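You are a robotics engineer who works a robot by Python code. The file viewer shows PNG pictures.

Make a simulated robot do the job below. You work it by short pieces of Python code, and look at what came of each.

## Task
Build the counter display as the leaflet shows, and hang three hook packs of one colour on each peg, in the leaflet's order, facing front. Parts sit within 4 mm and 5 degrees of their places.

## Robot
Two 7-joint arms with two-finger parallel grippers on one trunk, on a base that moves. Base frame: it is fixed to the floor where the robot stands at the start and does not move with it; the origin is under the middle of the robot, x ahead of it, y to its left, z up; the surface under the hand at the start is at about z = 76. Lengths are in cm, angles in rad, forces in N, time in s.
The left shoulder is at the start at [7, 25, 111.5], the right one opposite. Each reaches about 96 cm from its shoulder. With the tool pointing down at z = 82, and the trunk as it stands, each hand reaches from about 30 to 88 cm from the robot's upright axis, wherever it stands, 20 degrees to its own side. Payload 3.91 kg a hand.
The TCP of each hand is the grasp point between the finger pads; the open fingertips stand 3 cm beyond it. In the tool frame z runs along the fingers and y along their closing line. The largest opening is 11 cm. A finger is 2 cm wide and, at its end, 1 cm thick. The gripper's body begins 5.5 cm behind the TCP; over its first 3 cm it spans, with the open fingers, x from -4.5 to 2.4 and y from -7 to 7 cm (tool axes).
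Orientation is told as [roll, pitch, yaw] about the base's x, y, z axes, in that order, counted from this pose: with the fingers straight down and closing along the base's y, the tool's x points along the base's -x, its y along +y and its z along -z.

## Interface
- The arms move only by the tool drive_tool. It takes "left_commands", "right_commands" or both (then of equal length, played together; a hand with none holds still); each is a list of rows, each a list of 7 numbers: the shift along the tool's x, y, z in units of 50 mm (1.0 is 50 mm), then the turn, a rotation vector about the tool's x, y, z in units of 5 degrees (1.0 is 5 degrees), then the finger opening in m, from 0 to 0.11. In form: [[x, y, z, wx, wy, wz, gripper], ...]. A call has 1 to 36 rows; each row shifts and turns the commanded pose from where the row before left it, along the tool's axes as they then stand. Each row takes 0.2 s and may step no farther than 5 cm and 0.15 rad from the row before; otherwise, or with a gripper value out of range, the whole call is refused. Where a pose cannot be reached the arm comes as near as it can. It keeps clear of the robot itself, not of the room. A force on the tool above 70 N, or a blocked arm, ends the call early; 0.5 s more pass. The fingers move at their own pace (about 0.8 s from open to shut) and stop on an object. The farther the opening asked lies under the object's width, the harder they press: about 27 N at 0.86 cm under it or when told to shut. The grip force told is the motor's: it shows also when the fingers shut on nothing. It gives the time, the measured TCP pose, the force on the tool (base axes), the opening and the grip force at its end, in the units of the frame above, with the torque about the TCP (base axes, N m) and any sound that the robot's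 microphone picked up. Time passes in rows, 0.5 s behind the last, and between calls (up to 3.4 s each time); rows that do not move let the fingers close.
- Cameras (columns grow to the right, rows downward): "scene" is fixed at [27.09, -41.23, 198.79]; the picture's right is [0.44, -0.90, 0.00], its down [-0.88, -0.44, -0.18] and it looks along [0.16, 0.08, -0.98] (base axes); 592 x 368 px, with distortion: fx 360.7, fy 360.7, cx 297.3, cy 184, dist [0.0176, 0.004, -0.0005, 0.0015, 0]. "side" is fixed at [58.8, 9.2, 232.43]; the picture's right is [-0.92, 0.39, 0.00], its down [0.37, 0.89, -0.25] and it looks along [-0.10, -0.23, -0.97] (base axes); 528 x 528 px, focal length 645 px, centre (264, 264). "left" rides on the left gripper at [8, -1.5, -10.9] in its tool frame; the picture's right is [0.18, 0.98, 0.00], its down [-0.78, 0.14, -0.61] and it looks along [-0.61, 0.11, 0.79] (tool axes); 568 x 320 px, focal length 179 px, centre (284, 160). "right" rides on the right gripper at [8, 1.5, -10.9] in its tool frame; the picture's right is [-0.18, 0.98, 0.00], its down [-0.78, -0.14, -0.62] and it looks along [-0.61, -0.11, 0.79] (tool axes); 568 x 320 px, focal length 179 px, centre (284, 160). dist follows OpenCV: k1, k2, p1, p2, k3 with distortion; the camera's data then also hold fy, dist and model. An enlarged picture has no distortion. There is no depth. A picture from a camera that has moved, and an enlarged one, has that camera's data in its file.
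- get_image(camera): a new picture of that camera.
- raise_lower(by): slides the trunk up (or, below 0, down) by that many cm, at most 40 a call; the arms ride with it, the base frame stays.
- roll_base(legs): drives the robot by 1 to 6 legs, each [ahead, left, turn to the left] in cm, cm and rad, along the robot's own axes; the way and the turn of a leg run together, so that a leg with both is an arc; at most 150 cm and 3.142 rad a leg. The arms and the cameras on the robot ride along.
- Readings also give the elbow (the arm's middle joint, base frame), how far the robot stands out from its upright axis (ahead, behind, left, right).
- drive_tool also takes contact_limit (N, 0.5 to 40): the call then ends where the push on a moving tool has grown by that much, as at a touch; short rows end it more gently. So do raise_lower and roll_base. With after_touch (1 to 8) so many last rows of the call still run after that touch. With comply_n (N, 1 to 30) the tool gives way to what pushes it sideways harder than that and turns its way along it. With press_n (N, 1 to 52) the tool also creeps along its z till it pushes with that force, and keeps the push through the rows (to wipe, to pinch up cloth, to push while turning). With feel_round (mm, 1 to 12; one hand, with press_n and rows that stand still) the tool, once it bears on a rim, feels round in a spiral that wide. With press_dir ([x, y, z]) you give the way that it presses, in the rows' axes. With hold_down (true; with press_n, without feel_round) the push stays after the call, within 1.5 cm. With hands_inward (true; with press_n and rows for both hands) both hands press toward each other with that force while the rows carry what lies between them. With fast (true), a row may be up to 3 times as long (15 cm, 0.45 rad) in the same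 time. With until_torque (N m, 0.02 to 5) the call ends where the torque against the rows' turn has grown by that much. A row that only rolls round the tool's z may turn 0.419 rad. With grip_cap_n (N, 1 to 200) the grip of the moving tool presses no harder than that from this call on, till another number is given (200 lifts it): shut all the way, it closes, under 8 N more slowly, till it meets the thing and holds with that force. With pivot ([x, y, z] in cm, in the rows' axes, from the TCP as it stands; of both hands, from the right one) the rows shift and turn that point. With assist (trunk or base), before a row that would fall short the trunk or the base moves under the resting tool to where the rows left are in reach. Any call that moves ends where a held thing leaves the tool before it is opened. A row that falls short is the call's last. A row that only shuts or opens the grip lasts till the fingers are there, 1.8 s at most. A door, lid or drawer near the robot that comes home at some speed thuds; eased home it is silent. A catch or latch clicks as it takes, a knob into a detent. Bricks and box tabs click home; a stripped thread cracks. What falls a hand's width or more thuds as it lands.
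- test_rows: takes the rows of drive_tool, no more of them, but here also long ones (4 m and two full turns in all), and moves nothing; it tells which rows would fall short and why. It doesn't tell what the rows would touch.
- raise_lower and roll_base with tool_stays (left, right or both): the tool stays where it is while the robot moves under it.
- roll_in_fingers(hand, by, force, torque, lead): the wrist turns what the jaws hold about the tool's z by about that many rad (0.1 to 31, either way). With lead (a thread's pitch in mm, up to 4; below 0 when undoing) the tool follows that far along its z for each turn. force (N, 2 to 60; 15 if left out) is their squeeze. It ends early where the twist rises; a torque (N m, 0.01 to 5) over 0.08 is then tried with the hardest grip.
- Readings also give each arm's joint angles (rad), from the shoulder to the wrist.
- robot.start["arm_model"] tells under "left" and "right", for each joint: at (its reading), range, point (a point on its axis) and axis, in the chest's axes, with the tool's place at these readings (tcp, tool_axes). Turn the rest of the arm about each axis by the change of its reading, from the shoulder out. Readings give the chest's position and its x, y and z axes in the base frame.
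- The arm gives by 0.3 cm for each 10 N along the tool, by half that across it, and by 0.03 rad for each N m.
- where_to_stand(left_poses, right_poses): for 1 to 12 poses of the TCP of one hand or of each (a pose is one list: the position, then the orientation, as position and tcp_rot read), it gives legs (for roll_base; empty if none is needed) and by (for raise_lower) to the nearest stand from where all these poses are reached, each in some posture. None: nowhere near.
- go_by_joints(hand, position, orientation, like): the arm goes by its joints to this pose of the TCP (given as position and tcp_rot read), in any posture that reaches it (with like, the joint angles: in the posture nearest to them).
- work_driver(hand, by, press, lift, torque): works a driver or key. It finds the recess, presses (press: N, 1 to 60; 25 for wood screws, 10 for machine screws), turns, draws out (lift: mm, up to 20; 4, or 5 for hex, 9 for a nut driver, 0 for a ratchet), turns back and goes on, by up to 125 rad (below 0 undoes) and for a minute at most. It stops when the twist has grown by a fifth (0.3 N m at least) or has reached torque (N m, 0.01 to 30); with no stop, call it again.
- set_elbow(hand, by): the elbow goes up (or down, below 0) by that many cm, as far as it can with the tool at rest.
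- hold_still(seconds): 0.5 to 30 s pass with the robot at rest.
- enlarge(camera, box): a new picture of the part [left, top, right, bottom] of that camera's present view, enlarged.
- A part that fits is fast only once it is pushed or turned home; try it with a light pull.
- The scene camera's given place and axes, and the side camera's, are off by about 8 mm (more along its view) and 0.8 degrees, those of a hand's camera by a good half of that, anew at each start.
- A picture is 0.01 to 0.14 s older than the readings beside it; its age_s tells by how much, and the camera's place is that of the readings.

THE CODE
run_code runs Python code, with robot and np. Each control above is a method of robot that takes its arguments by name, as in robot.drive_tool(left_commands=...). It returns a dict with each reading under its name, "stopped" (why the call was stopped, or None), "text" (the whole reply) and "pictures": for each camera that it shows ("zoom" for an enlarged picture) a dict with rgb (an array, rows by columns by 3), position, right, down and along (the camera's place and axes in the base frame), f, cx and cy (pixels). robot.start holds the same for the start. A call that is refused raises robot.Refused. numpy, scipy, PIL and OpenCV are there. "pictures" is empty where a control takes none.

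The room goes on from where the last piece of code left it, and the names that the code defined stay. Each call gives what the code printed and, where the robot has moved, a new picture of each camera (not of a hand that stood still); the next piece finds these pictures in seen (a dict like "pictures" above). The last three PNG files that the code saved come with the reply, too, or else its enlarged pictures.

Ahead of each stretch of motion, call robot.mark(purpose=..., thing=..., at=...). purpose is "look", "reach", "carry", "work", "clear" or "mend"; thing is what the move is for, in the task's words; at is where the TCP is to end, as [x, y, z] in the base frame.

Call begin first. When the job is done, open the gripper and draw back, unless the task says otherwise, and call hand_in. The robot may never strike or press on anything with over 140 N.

Request:
begin()

```text
The code runs in /workdir/runs/start0.
t: 0.0
left_position: [49.93, -2.26, 102.7]
left_tcp_rot: [0.002, 0.0, 0.0]
left_contact_force: [-0.3, 0.4, -0.6]
left_torque: [-0.02, -0.04, 0.01]
left_finger_gap: 11.0
left_grip_force: 0.0
left_joint angles: [1.548, 0.251, -1.274, 1.78, -1.534, 1.861, -1.611]
left_elbow: [46.21, 32.78, 111.28]
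right_position: [17.13, -55.28, 110.53]
right_tcp_rot: [0.002, 0.001, 0.001]
right_contact_force: [0.3, 0.3, 0.0]
right_torque: [-0.02, 0.03, -0.01]
right_finger_gap: 11.0
right_grip_force: 0.1
right_joint angles: [2.025, 0.042, 1.178, 2.262, 0.995, 1.546, 0.754]
right_elbow: [42.68, -28.33, 129.64]
trunk travel left (down, up): [-55.0, 39.0]
robot x, y, heading: [-0.38, 0.33, 0.004]
stands out: [54.6, 29.0, 39.8, 62.2]
chest position: [0.43, -0.14, 111.46]
chest axes: [[1.0, 0.0, -0.0037], [0.0, 1.0, 0.0009], [0.0037, -0.0009, 1.0]]
at 0 s; pictures: scene, right, left, side
```

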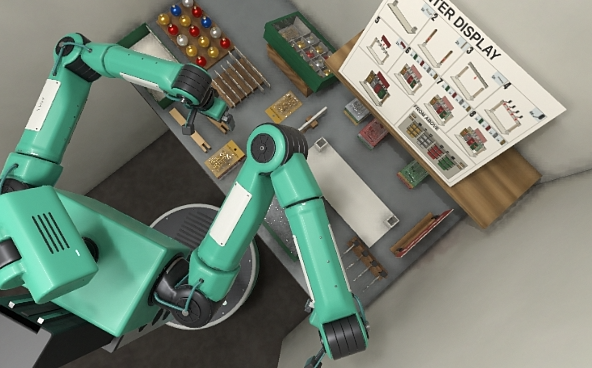

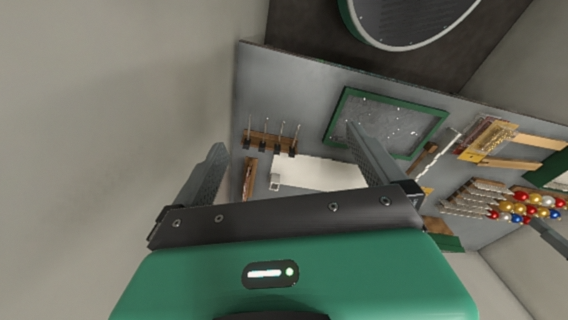

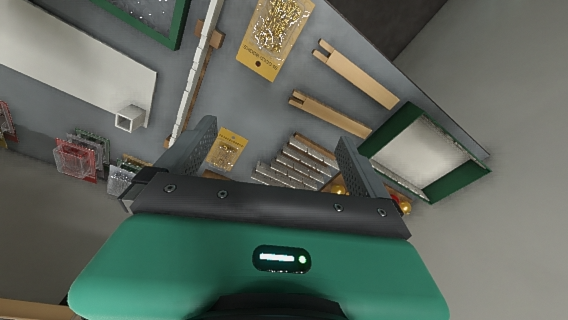

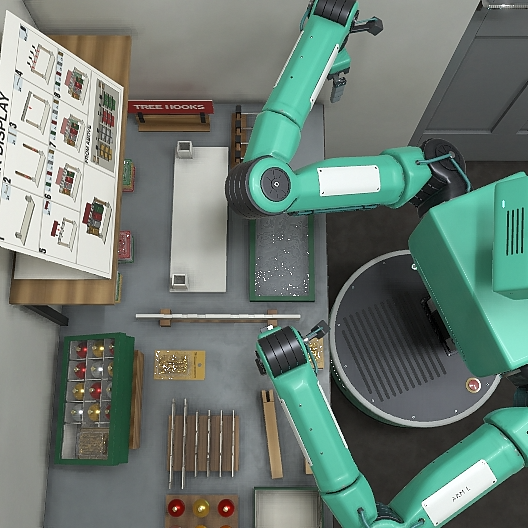

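```python
from PIL import Image
def save(p,name):
    Image.fromarray(np.asarray(p['rgb']).astype(np.uint8)).save(name)
r=robot.enlarge(camera='scene',box=[330,0,570,190])
print(r.keys()); 
p=r['pictures']['zoom']; print({k:v for k,v in p.items() if k!='rgb'}, p['rgb'].shape)
print(robot.start.keys())
for k,v in robot.start['pictures'].items(): print(k,{a:b for a,b in v.items() if a!='rgb'})
print(robot.start['arm_model'])
```

```text
dict_keys(['stopped', 'text', '1.98 times; it has an f, cx and cy of its own', 'pictures'])
{'position': array([ 27.09, -41.23, 198.79]), 'right': array([ 0.4447, -0.8957,  0.    ]), 'down': array([-0.8812, -0.4376, -0.1789]), 'along': array([ 0.1602,  0.0796, -0.9839]), 'f': 712.5, 'cx': 6.2, 'cy': 361.2, 'age_s': 0.102} (373, 592, 3)
dict_keys(['stopped', 'text', 't', 'left_position', 'left_tcp_rot', 'left_contact_force', 'left_torque', 'left_finger_gap', 'left_grip_force', 'left_joint angles', 'left_elbow', 'right_position', 'right_tcp_rot', 'right_contact_force', 'right_torque', 'right_finger_gap', 'right_grip_force', 'right_joint angles', 'right_elbow', 'trunk travel left (down, up)', 'robot x, y, heading', 'stands out', 'chest position', 'chest axes', 'pictures', 'arm_model'])
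scene {'position': array([ 27.09, -41.23, 198.79]), 'right': array([ 0.4447, -0.8957,  0.    ]), 'down': array([-0.8812, -0.4376, -0.1789]), 'along': array([ 0.1602,  0.0796, -0.9839]), 'f': 360.7, 'cx': 297.3, 'cy': 184.0, 'fy': 360.7, 'dist': array([ 0.0176,  0.004 , -0.0005,  0.0015,  0.    ]), 'model': 'radial', 'age_s': 0.102}
right {'position': array([  9.12, -53.81, 121.78]), 'right': array([0.178 , 0.984 , 0.0015]), 'down': array([ 0.7769, -0.1413,  0.6136]), 'along': array([ 0.6039, -0.1081, -0.7896]), 'f': 179.4, 'cx': 284.0, 'cy': 160.0, 'age_s': 0.098}
left {'position': array([ 41.94,  -3.89, 113.49]), 'right': array([-0.1788,  0.9839,  0.0017]), 'down': array([0.7765, 0.1401, 0.6144]), 'along': array([ 0.6042,  0.1112, -0.789 ]), 'f': 179.4, 'cx': 284.0, 'cy': 160.0, 'age_s': 0.084}
side {'position': array([ 58.8 ,   9.2 , 232.43]), 'right': array([-0.9224,  0.3862,  0.    ]), 'down': array([ 0.3736,  0.8922, -0.2537]), 'along': array([-0.098 , -0.234 , -0.9673]), 'f': 644.8, 'cx': 264.0, 'cy': 264.0, 'age_s': 0.077}
{'left': {'at': [1.54846, 0.25098, -1.27392, 1.77989, -1.5338, 1.86052, -1.61042], 'range': [[-1.15192, 2.96706], [-0.40143, 2.56563], [-2.56563, 2.56563], [0.03491, 2.51327], [-2.86234, 2.86234], [-2.00713, 2.00713], [-3.00197, 3.00197]], 'point': [[6.59, 17.55, 0.04], [6.59, 25.11, 0.03], [18.21, 28.09, -0.19], [45.82, 33.19, -0.12], [48.25, 21.95, 3.36], [49.17, -2.14, 10.56], [49.2, -2.14, 5.06]], 'axis': [[0.0, -1.0, 0.0009], [0.0186, 0.0009, 0.9998], [-0.9685, -0.2484, 0.0183], [0.0548, -0.2843, -0.9572], [-0.0365, 0.9574, -0.2864], [0.9992, 0.0402, 0.0067], [-0.0068, 0.0005, 1.0]], 'slides': [False, False, False, False, False, False, False], 'tcp': [49.29, -2.14, -8.44], 'tool_axes': [[-1.0, -0.0005, -0.0068], [-0.0005, 1.0, -0.0005], [0.0068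, -0.0005, -1.0]]}, 'right': {'at': [2.02528, 0.04206, 1.17757, 2.26177, 0.99414, 1.54549, 0.75398], 'range': [[-1.15192, 2.96706], [-0.40143, 2.56563], [-2.56563, 2.56563], [0.03491, 2.51327], [-2.86234, 2.86234], [-2.00713, 2.00713], [-3.00197, 3.00197]], 'point': [[6.59, -17.33, 0.07], [6.59, -24.89, 0.08], [17.35, -25.39, 5.38], [42.03, -28.41, 18.41], [34.52, -37.75, 19.16], [16.19, -54.97, 18.43], [16.23, -54.97, 12.93]], 'axis': [[0.0, -1.0, 0.0009], [0.4422, -0.0008, -0.8969], [0.8961, -0.0417, 0.4419], [0.394, -0.3837, -0.8352], [-0.7285, -0.6844, -0.0293], [0.6846, -0.7289, 0.005], [0.0063, -0.0009, -1.0]], 'slides': [False, False, False, False, False, False, False], 'tcp': [16.31, -54.99, -0.57], 'tool_axes': [[-1.0, 0.0, -0.0063], [0.0, 1.0, -0.0009], [0.0063, -0.0009, -1.0]]}}
at 0 s; pictures: 002_zoom.png
```

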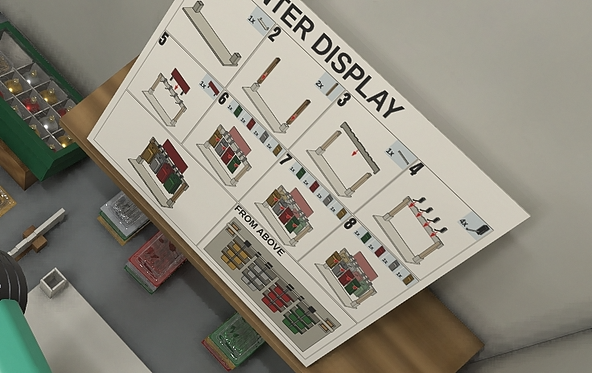

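```python
import cv2
def zoom(cam,box,name=None):
    r=robot.enlarge(camera=cam,box=box)
    p=r['pictures']['zoom']
    if name: save(p,name)
    return p
def ray(p,u,v):
    if p.get('dist') is not None:
        K=np.array([[p['f'],0,p['cx']],[0,p.get('fy',p['f']),p['cy']],[0,0,1]])
        q=cv2.undistortPoints(np.array([[[u,v]]],float),K,np.array(p['dist']))[0,0]
    else: q=[(u-p['cx'])/p['f'],(v-p['cy'])/p['f']]
    d=p['right']*q[0]+p['down']*q[1]+p['along']
    return d/np.linalg.norm(d)
def onz(p,u,v,z):
    d=ray(p,u,v); t=(z-p['position'][2])/d[2]; return p['position']+t*d
def proj(p,X):
    X=np.asarray(X,float)
    d=X-p['position']; x=d@p['right'];y=d@p['down'];z=d@p['along']
    x=x/z;y=y/z
    if p.get('dist') is not None:
        k1,k2,p1,p2,k3=p['dist']; r2=x*x+y*y
        s=1+k1*r2+k2*r2*r2+k3*r2**3
        x,y=x*s+2*p1*x*y+p2*(r2+2*x*x), y*s+p1*(r2+2*y*y)+2*p2*x*y
    return np.stack([p['f']*x+p['cx'],p['f']*y+p['cy']],-1)
def tri(obs):
    A=np.zeros((3,3));b=np.zeros(3)
    for p,u,v in obs:
        d=ray(p,u,v);M=np.eye(3)-np.outer(d,d);A+=M;b+=M@p['position']
    X=np.linalg.solve(A,b)
    return X,[np.round(proj(p,X)-[u,v],1) for p,u,v in obs]
Z={}
for i,(x,y) in enumerate([(365,0),(420,20),(470,70),(350,50),(395,100),(430,115)]):
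    Z[i]=zoom('scene',[x,y,x+98,y+61])
for i in range(6): print(Z[i]['rgb'].shape, Z[i]['f'])
a=np.vstack([np.hstack([Z[0]['rgb'],Z[1]['rgb']]),np.hstack([Z[2]['rgb'],Z[3]['rgb']]),np.hstack([Z[4]['rgb'],Z[5]['rgb']])])
Image.fromarray(a).save('a.png')
```

```text
(373, 592, 3) 2197.5
(373, 592, 3) 2209.9
(373, 592, 3) 2212.9
(373, 592, 3) 2193.9
(373, 592, 3) 2204.8
(373, 592, 3) 2212.9
at 0 s; pictures: a.png
```

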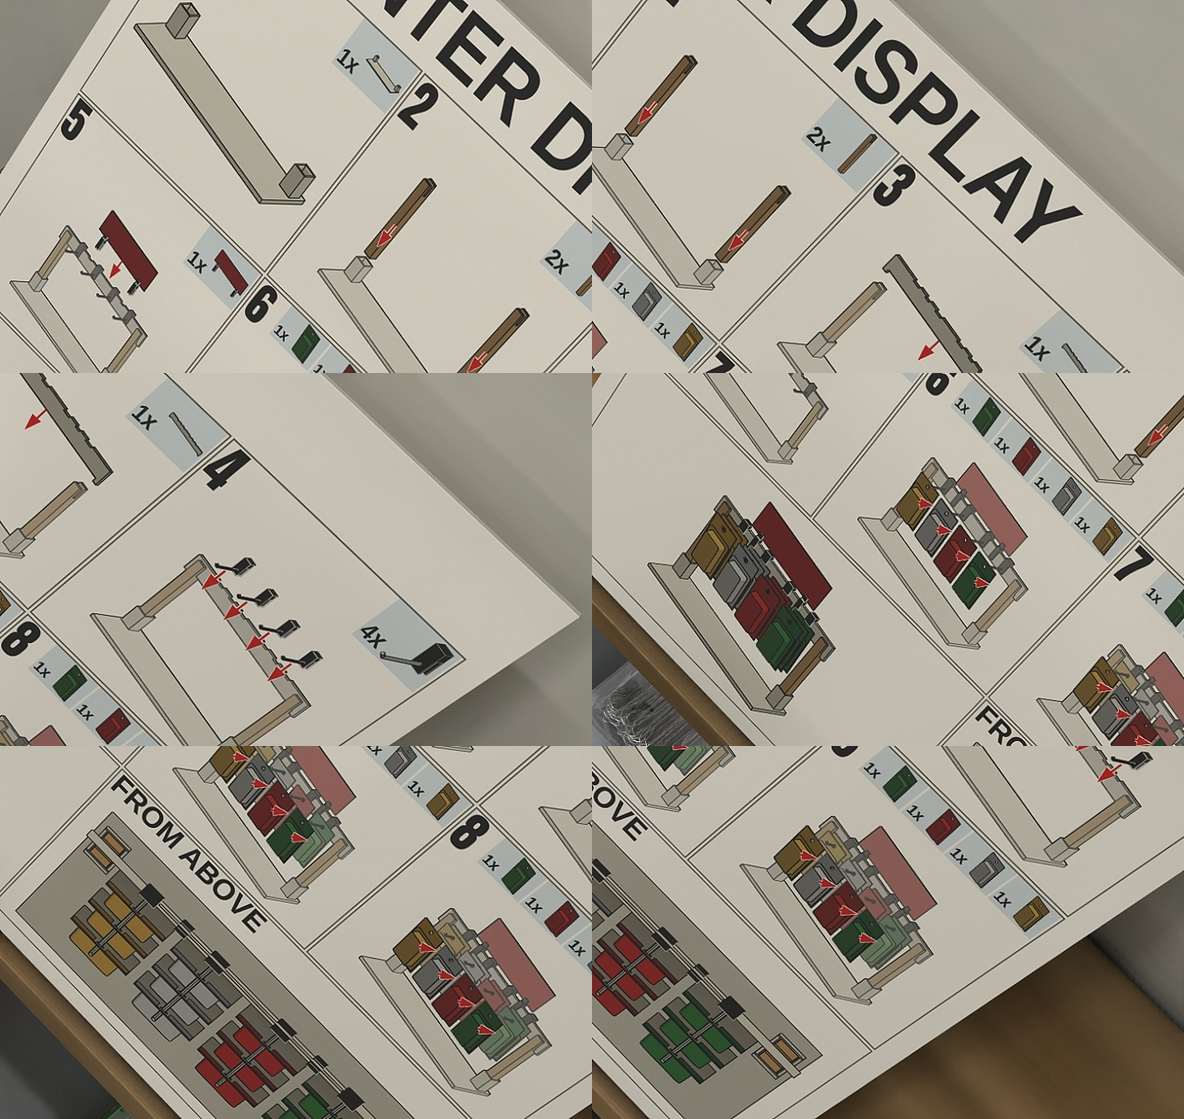

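```python
def mosaic(cam,box,S=6):
    W,H={'scene':(592,368),'side':(528,528),'left':(568,320),'right':(568,320)}[cam]
    tw,th=W/S,H/S
    x0,y0,x1,y1=box
    tiles=[]
    nx=int(np.ceil((x1-x0)/(tw*0.88)));ny=int(np.ceil((y1-y0)/(th*0.88)))
    for y in np.linspace(y0,max(y0,y1-th),ny):
        for x in np.linspace(x0,max(x0,x1-tw),nx):
            xx=min(x,W-tw);yy=min(y,H-th)
            tiles.append(zoom(cam,[float(xx),float(yy),float(xx+tw),float(yy+th)]))
    base=robot.start['pictures'][cam]
    f=base['f']*S; cx=(base['cx']-x0)*S; cy=(base['cy']-y0)*S
    w=int((x1-x0)*S);h=int((y1-y0)*S)
    acc=np.zeros((h,w,3));wt=np.zeros((h,w))
    for t in tiles:
        s=f/t['f']
        M=np.array([[s,0,cx-s*t['cx']],[0,s,cy-s*t['cy']]])
        hh,ww=t['rgb'].shape[:2]
        m=np.minimum.outer(np.minimum(np.arange(hh)+1,hh-np.arange(hh)),np.minimum(np.arange(ww)+1,ww-np.arange(ww))).astype(np.float32)
        m=np.minimum(m,30)
        mm=cv2.warpAffine(m,M,(w,h),flags=cv2.INTER_LINEAR)
        acc+=cv2.warpAffine(t['rgb'].astype(np.float32),M,(w,h),flags=cv2.INTER_CUBIC,borderMode=cv2.BORDER_REPLICATE)*mm[...,None]; wt+=mm
    img=np.clip(acc/np.maximum(wt,1e-6)[...,None],0,255).astype(np.uint8)
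    t=tiles[0]
    return dict(rgb=img,position=t['position'],right=t['right'],down=t['down'],along=t['along'],f=f,cx=cx,cy=cy)
import time
t0=time.time()
MS=mosaic('scene',[110,0,580,330])
print(time.time()-t0)
MD=mosaic('side',[0,0,345,528])
print(time.time()-t0, MS['rgb'].shape, MD['rgb'].shape)
save(MS,'ms.png');save(MD,'md.png')
```

```text
26.981569290161133
51.71769309043884 (1980, 2820, 3) (3168, 2070, 3)
at 0 s; pictures: 083_zoom.png, 084_zoom.png, 085_zoom.png
```

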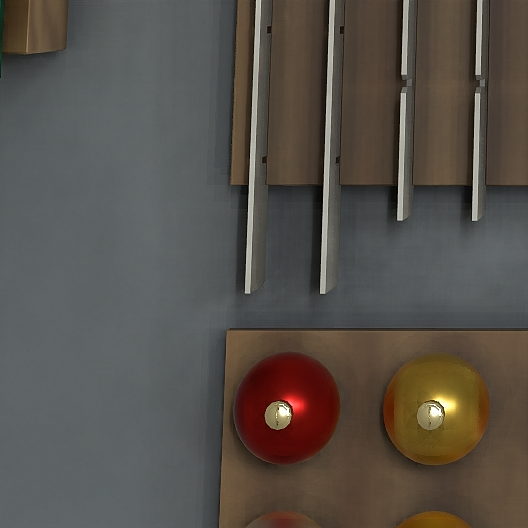

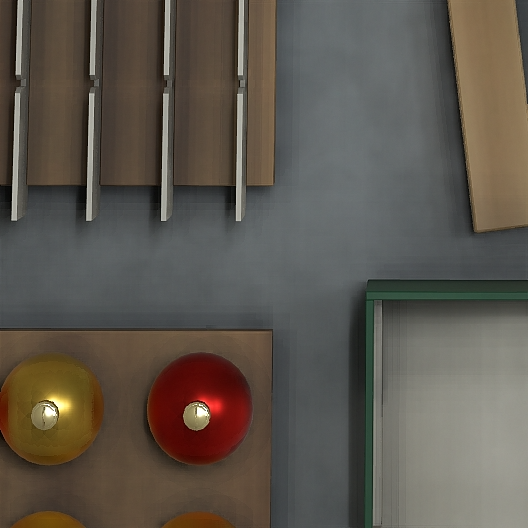

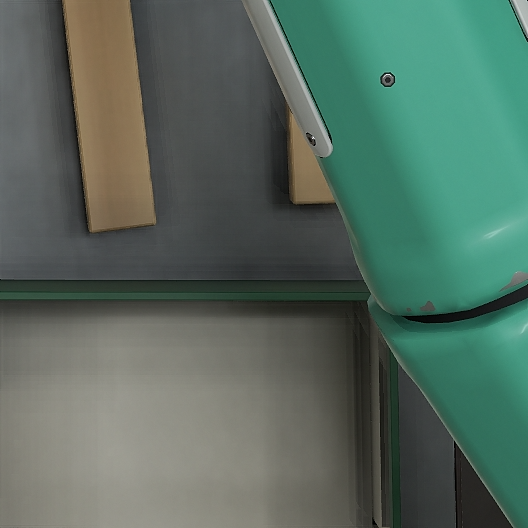

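View /workdir/runs/start0/ms.png

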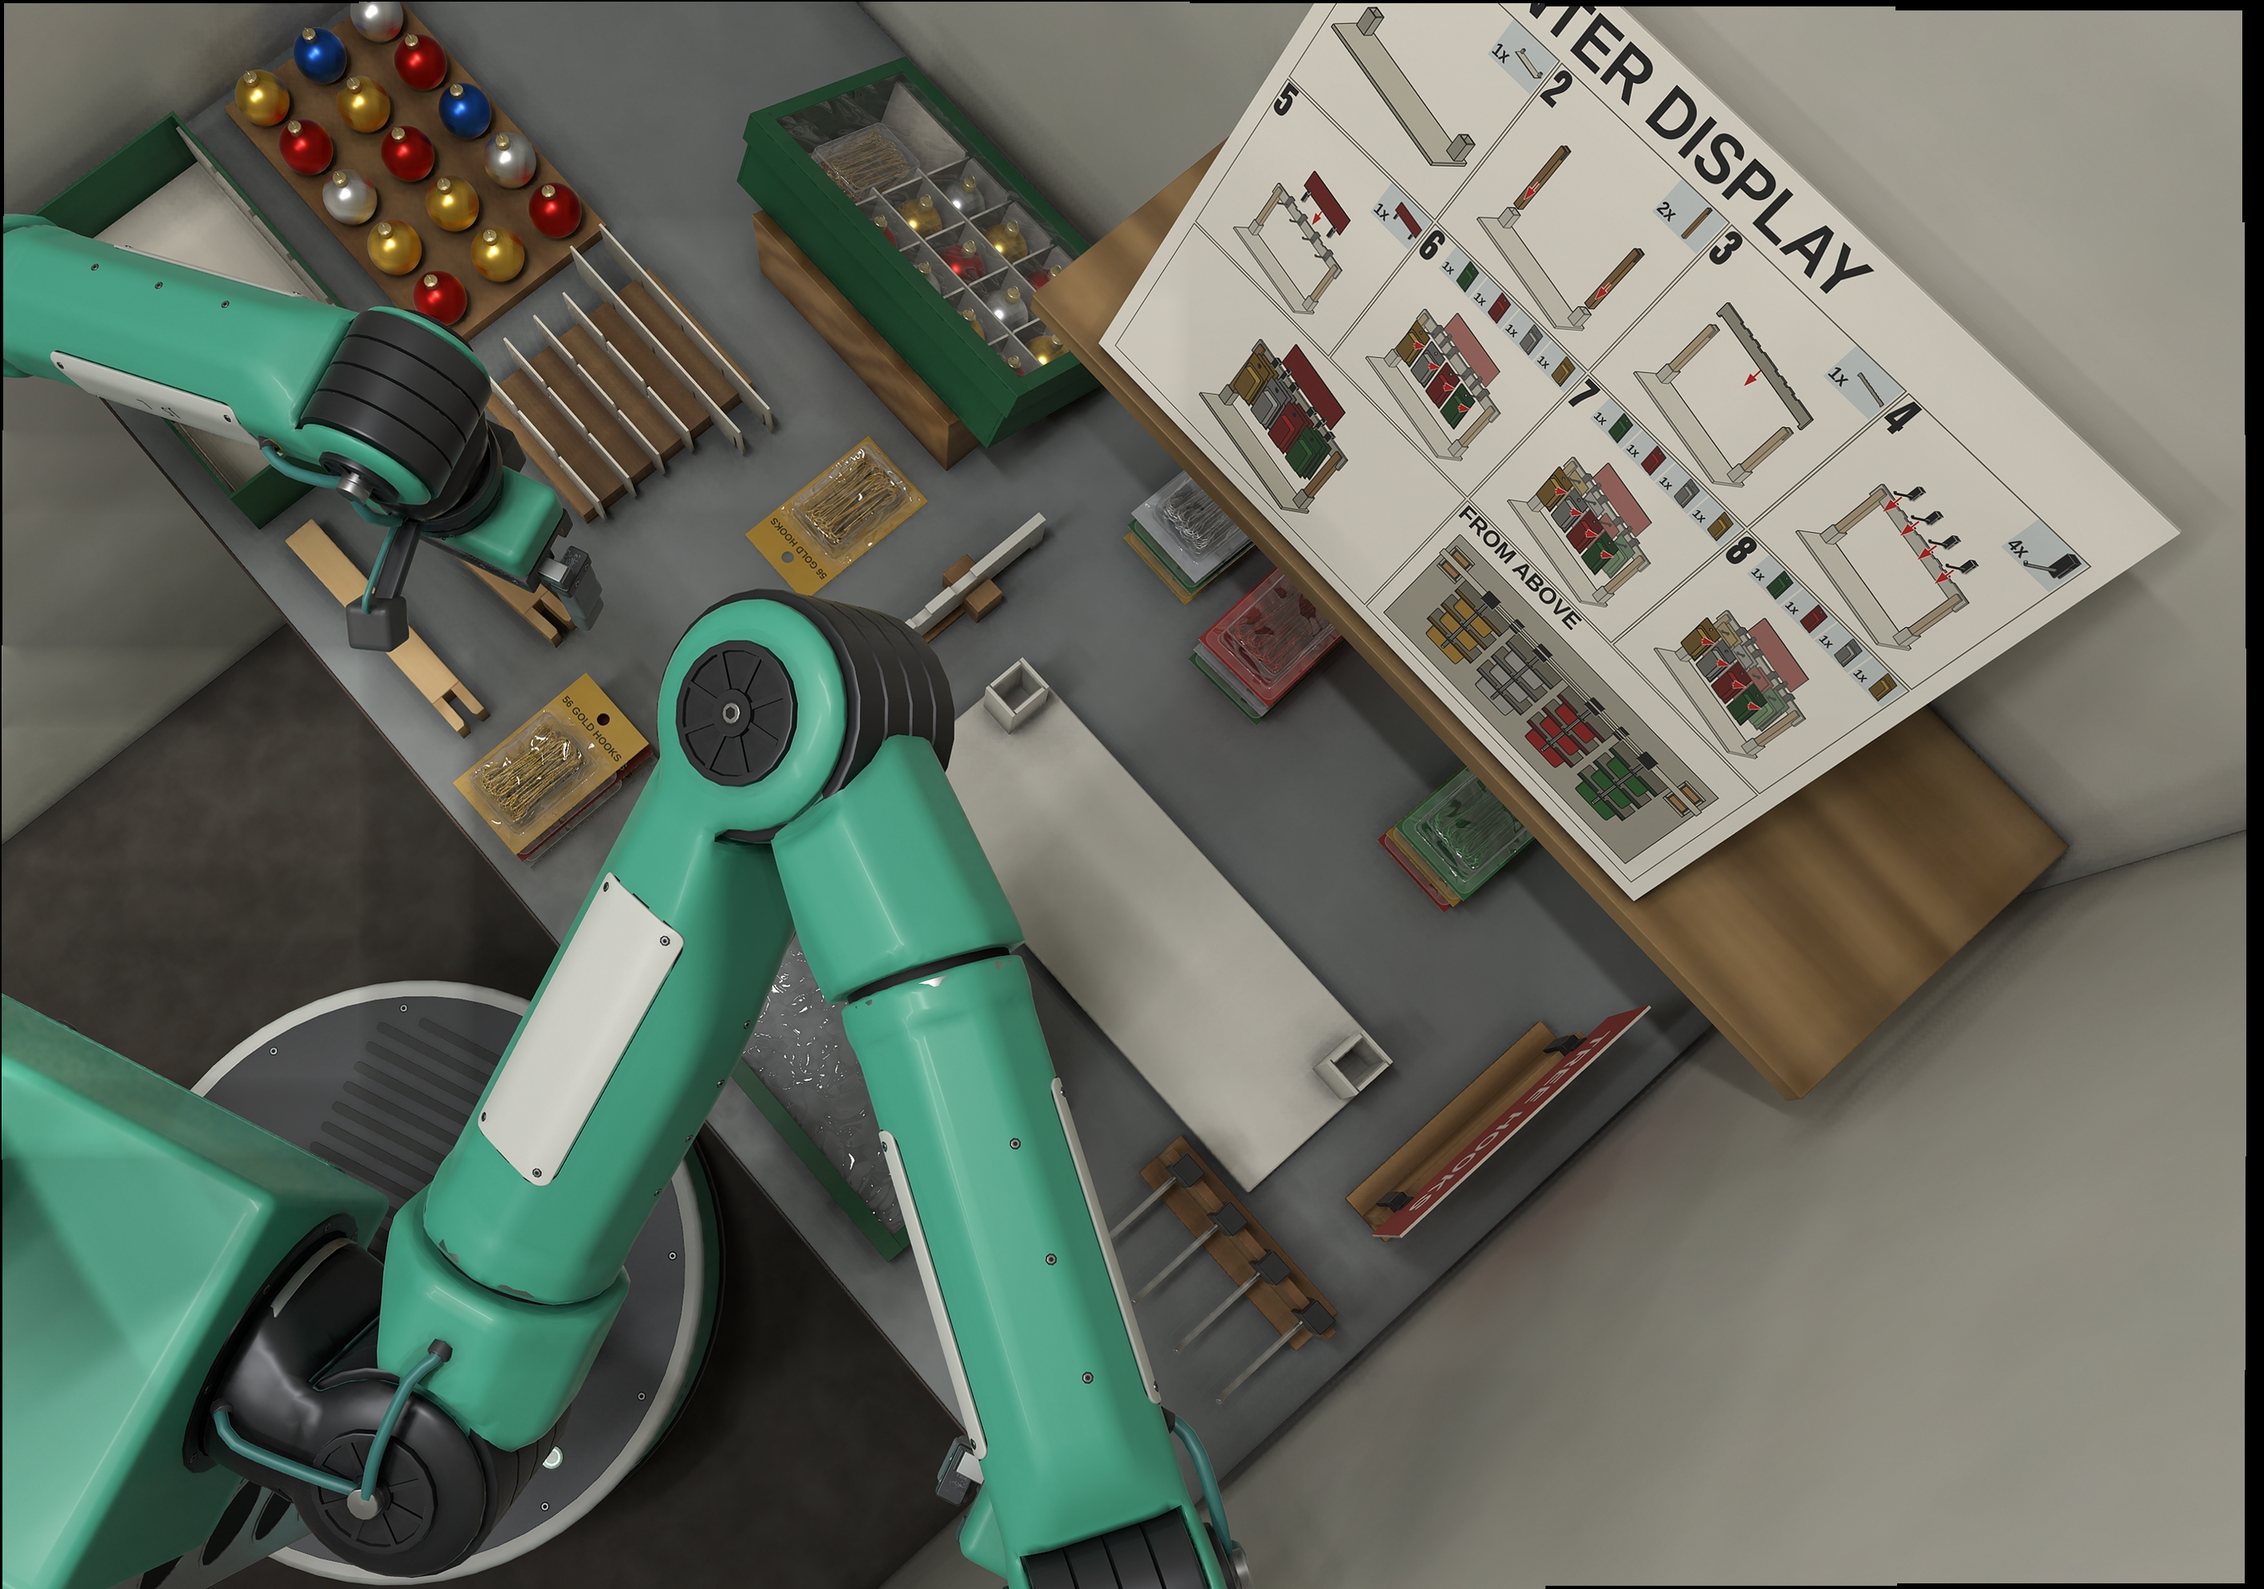

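View /workdir/runs/start0/md.png

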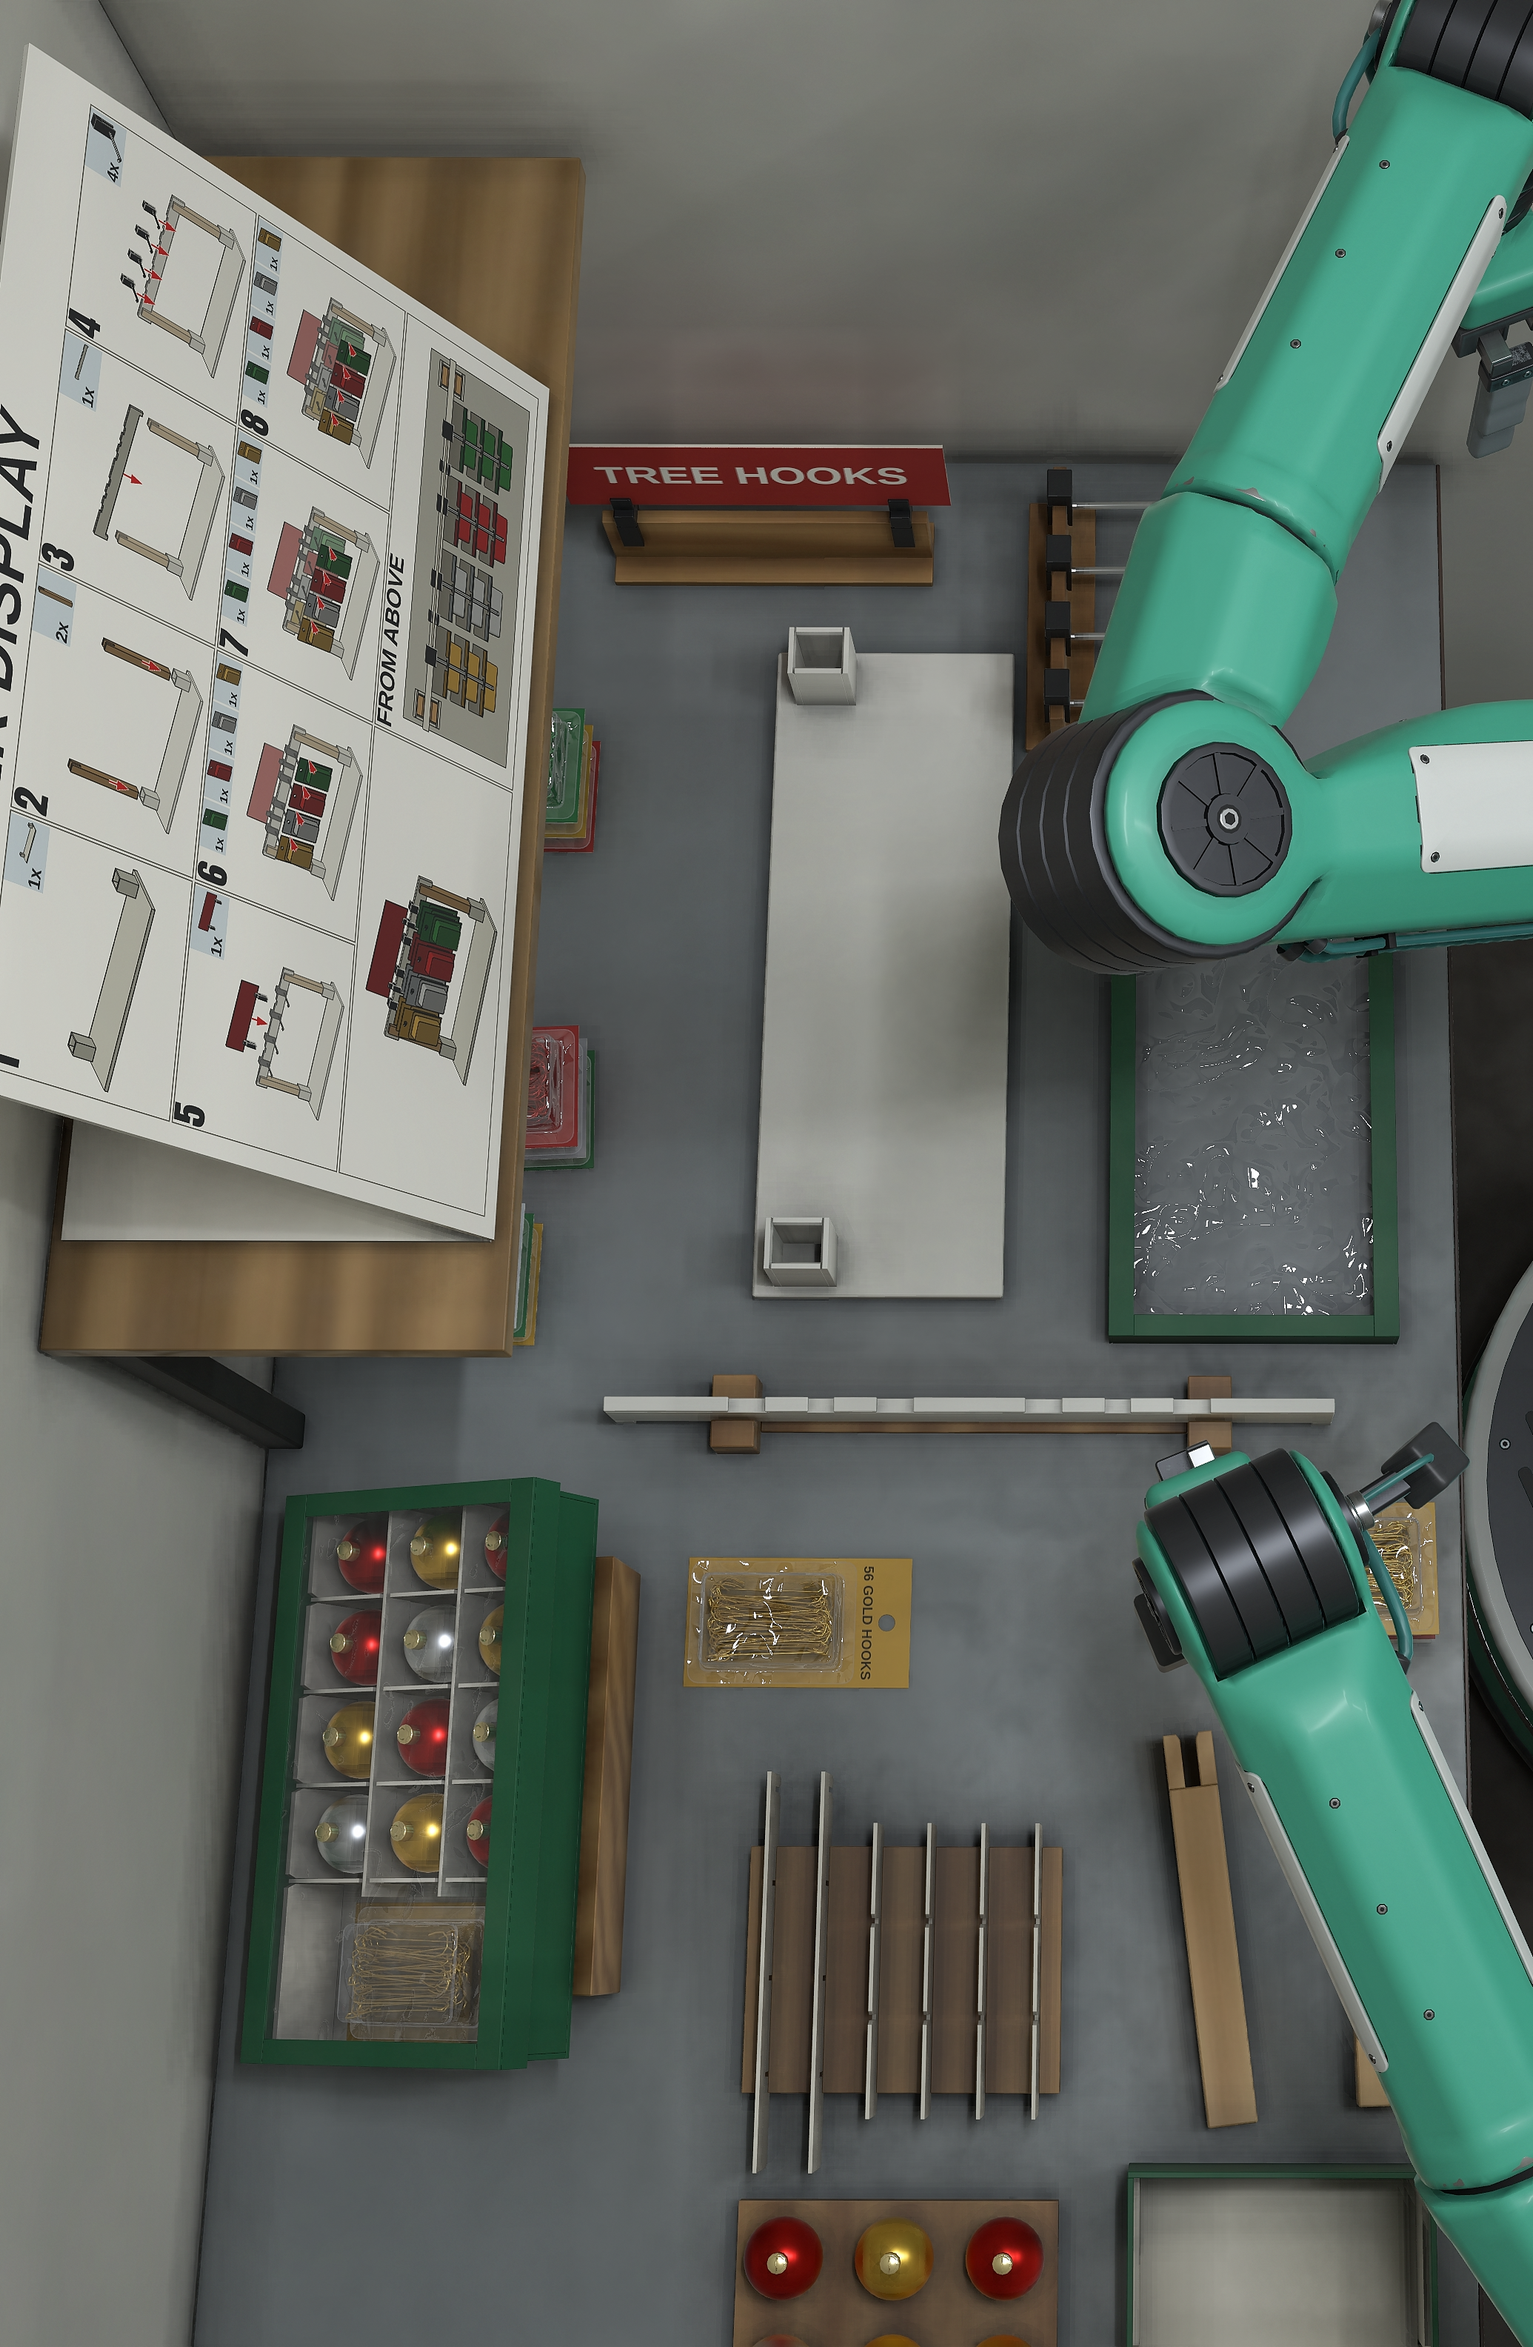

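```python
ks=2820/2296;kd=2070/1555
def T(s,d): return tri([(MS,s[0]*ks,s[1]*ks),(MD,d[0]*kd,d[1]*kd)])
BL=T((1115,350),(501,1257));BR=T((1657,912),(556,393));TR=T((2211,539),(30,45))
for n,x in [('BL',BL),('BR',BR),('TR',TR)]: print(n,x)
pts={'base FR':((1268,1208),(1027,663)),'shelf R':((1822,1115),(590,160)),'shelf L':((1048,300),(519,1370)),'goldA':((757,545),(921,1711)),'goldB':((815,603),(925,1581)),'goldC':((941,510),(699,1580)),'goldD':((881,443),(694,1709)),
'hdrR':((1392,1252),(956,452)),'railend':((1058,523),(612,1422))}
for n,(s,d) in pts.items(): print(n,T(s,d))
def rect(p,O,U,V,w,h):
    u,v=np.meshgrid(np.arange(w)/w,np.arange(h)/h)
    X=O+u[...,None]*U+v[...,None]*V
    q=proj(p,X).astype(np.float32)
    return cv2.remap(p['rgb'],q[...,0],q[...,1],cv2.INTER_CUBIC)
U=BR[0]-BL[0];V=BR[0]-TR[0];O=TR[0]-U
print(np.linalg.norm(U),np.linalg.norm(V))
w=2000;h=int(w*np.linalg.norm(V)/np.linalg.norm(U))
Image.fromarray(rect(MS,O,U,V,w,h)).save('l1.png')
Image.fromarray(rect(MD,O,U,V,w,h)).save('l2.png')
```

```text
BL (array([ 75.34207488, -30.02564626, 106.80076111]), [array([ 3.7, -1.9]), array([5.7, 2.3])])
BR (array([ 58.85576974, -69.27359443, 107.15693042]), [array([ 1.8, -0.5]), array([2.1, 1.4])])
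TR (array([ 72.75522502, -74.7559176 , 133.96306876]), [array([0.2, 0.1]), array([0.4, 0.4])])
base FR (array([ 38.93663777, -63.26671821,  72.37382415]), [array([ 1. , -0.5]), array([1.6, 0.6])])
shelf R (array([ 53.00615551, -81.34232091, 106.21195566]), [array([ 1.7, -0.3]), array([1.9, 1.4])])
shelf L (array([ 76.49905002, -25.14555407, 106.34942105]), [array([ 0.1, -0.1]), array([0.6, 0.2])])
goldA (array([67.22630188, -8.09444444, 71.49264964]), [array([ 3.4, -2. ]), array([6.1, 1.4])])
goldB (array([ 64.47385673, -14.44385657,  73.13342628]), [array([ 1.8, -1. ]), array([3.3, 0.8])])
goldC (array([ 75.92470919, -19.44720449,  71.68580991]), [array([ 3.5, -1.9]), array([6.1, 1.8])])
goldD (array([ 78.61336208, -12.93592155,  71.97613913]), [array([ 2.9, -1.6]), array([5.2, 1.5])])
hdrR (array([ 39.11959053, -69.15874609,  87.39386991]), [array([15.3, -7.1]), array([19.6,  7.2])])
railend (array([ 76.81195903, -28.41609319,  76.81480092]), [array([ 2.7, -1.4]), array([4.7, 1.6])])
42.57142879118544 30.689082369003184
at 0 s; pictures: l1.png, l2.png
```

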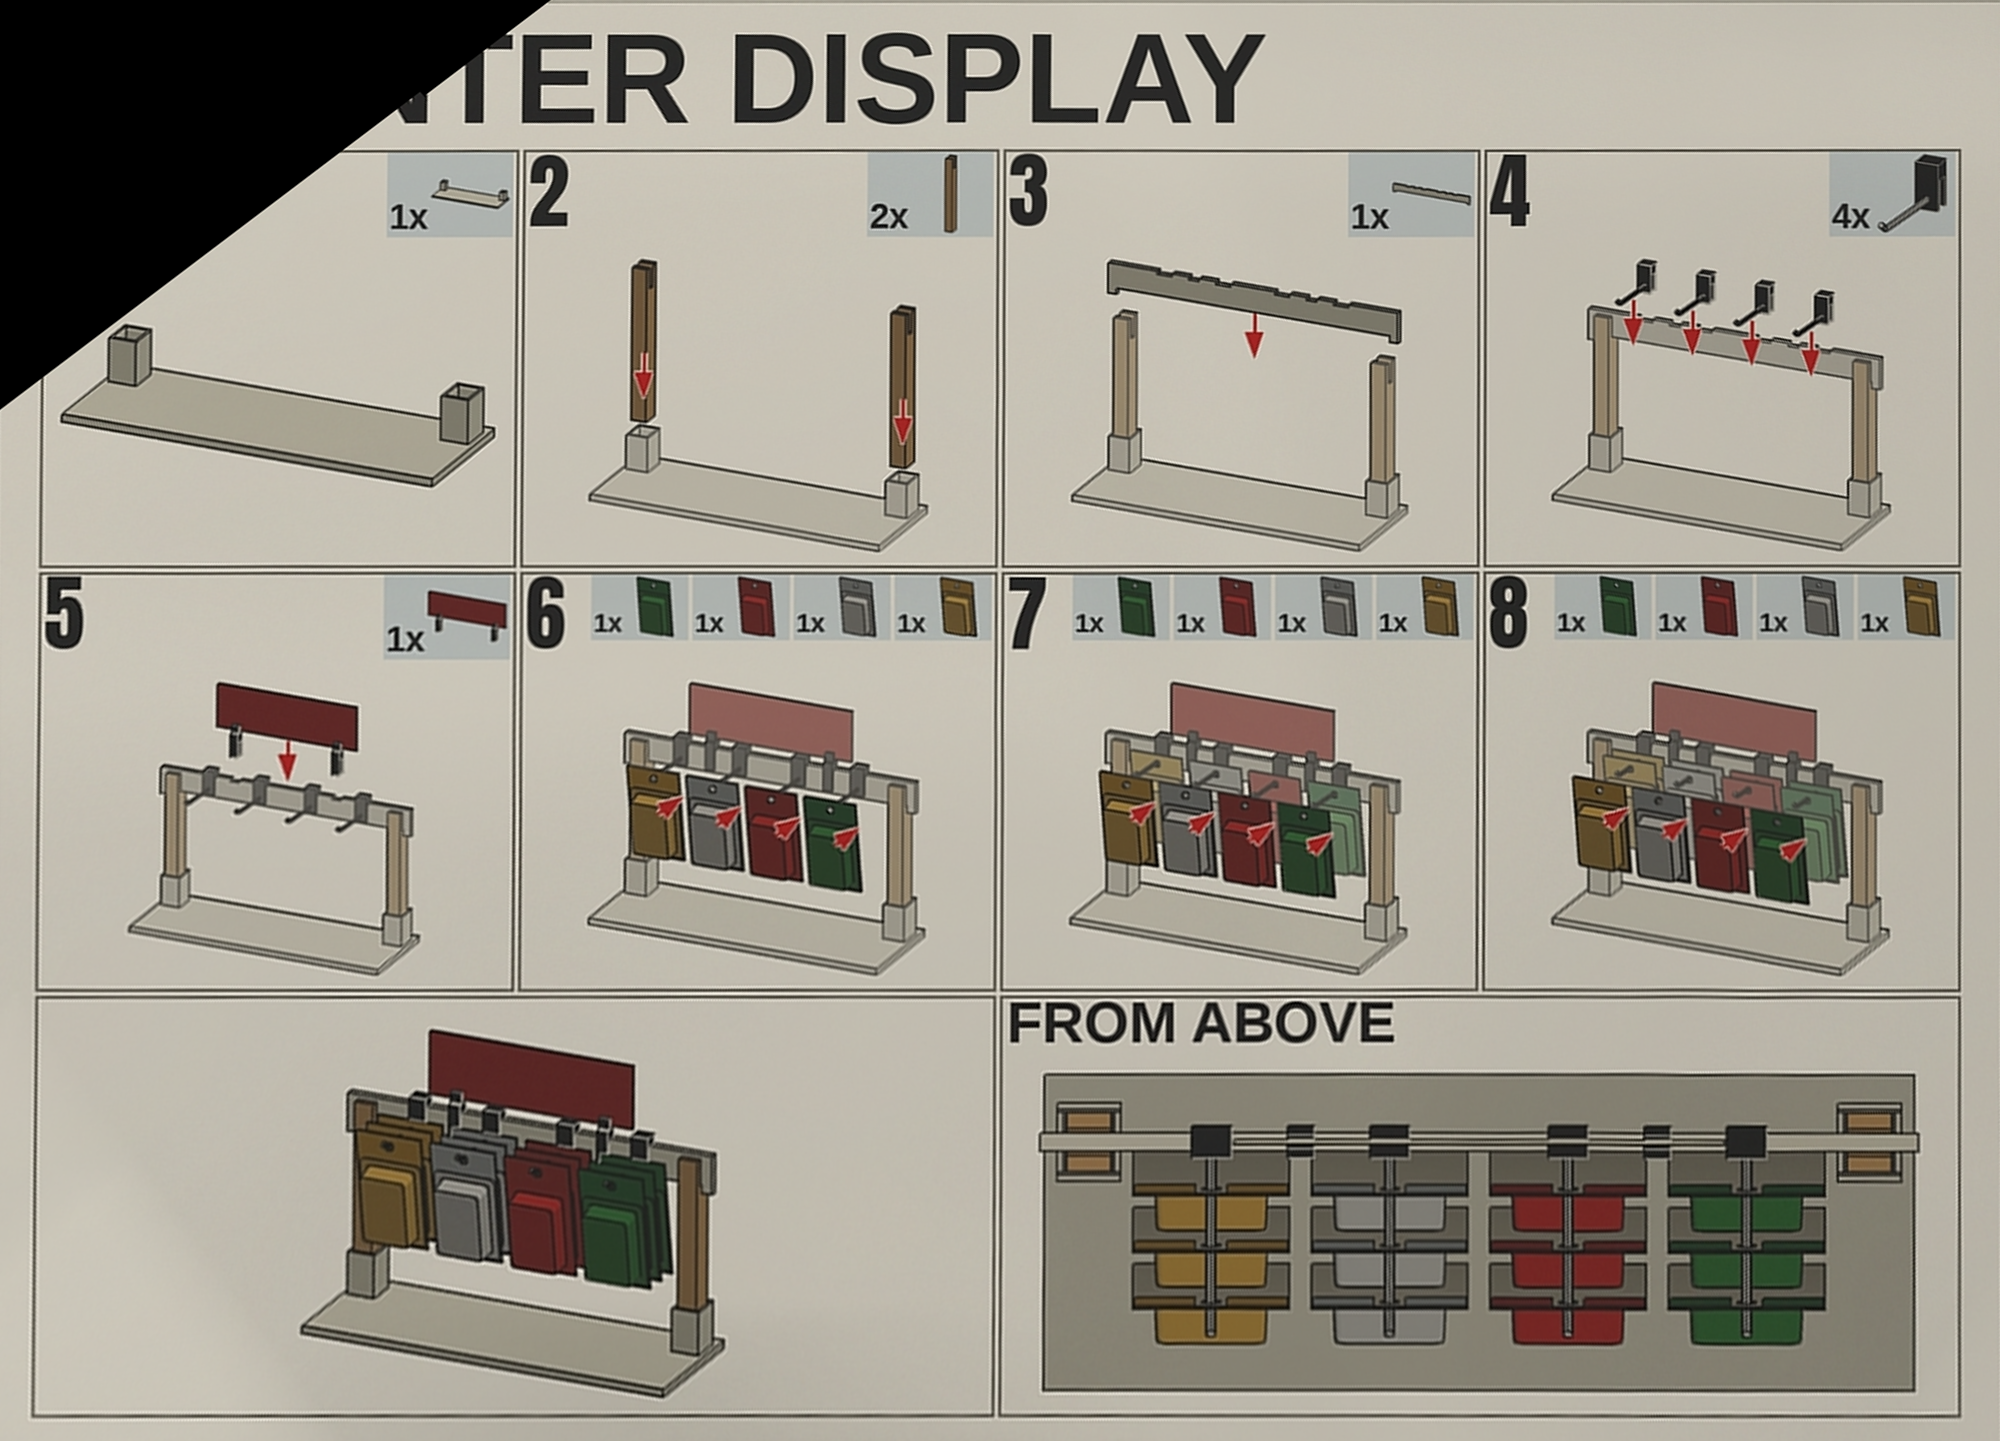

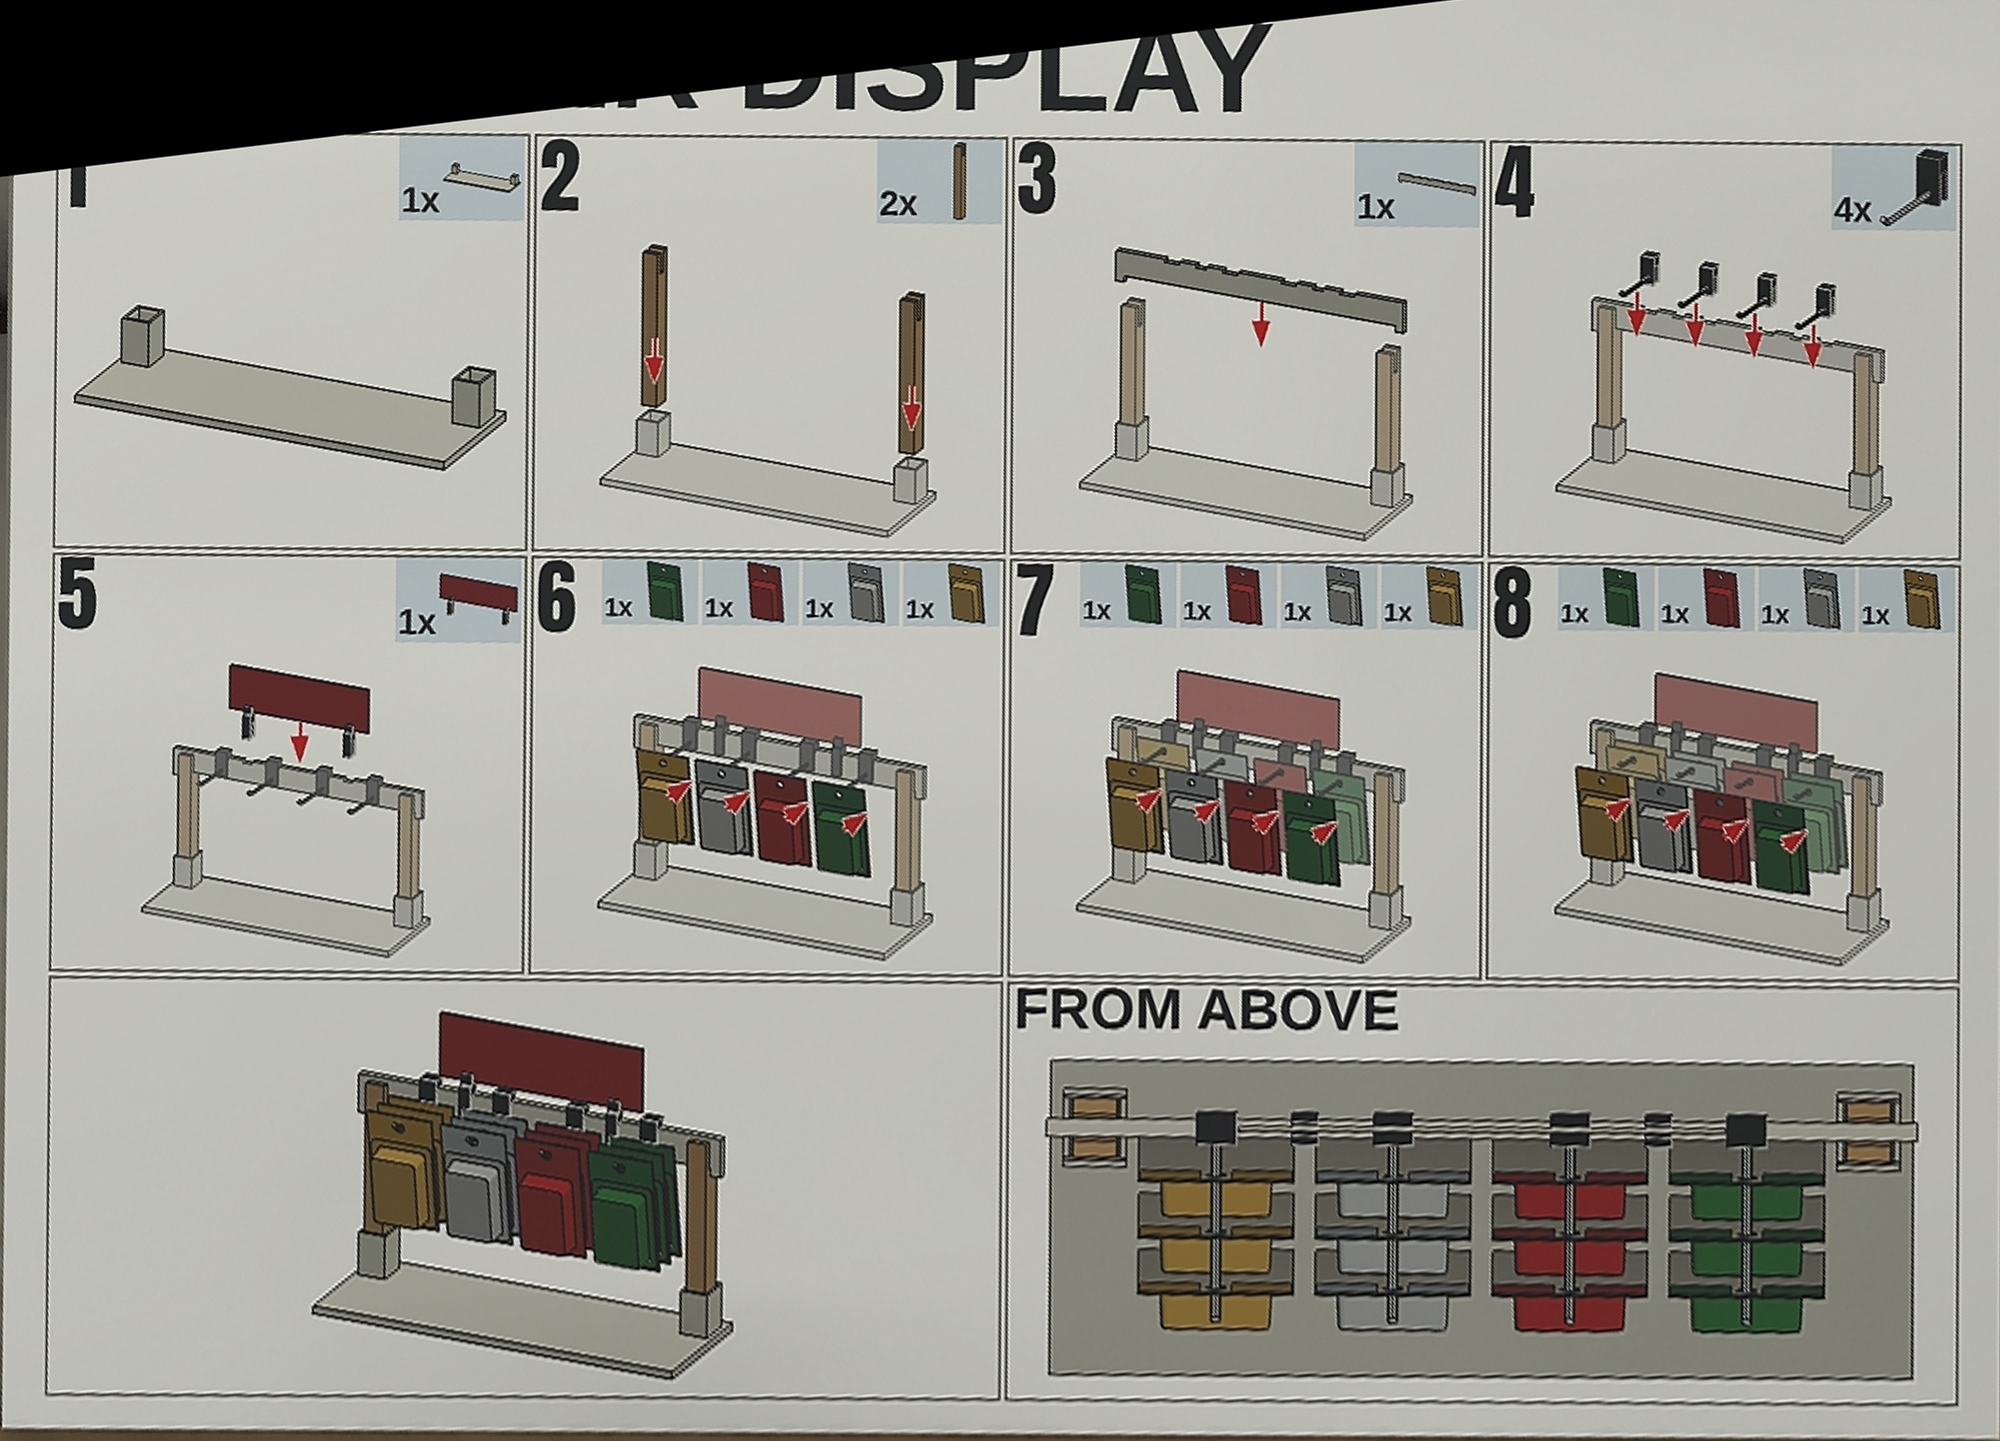

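```python
ML=mosaic('left',[0,0,500,220],S=4)
MR=mosaic('right',[220,30,568,260],S=5)
save(ML,'ml.png');save(MR,'mr.png')
print(ML['position'],MR['position'])
```

```text
[ 41.94  -3.89 113.49] [  9.12 -53.81 121.78]
at 0 s; pictures: ml.png, mr.png
```

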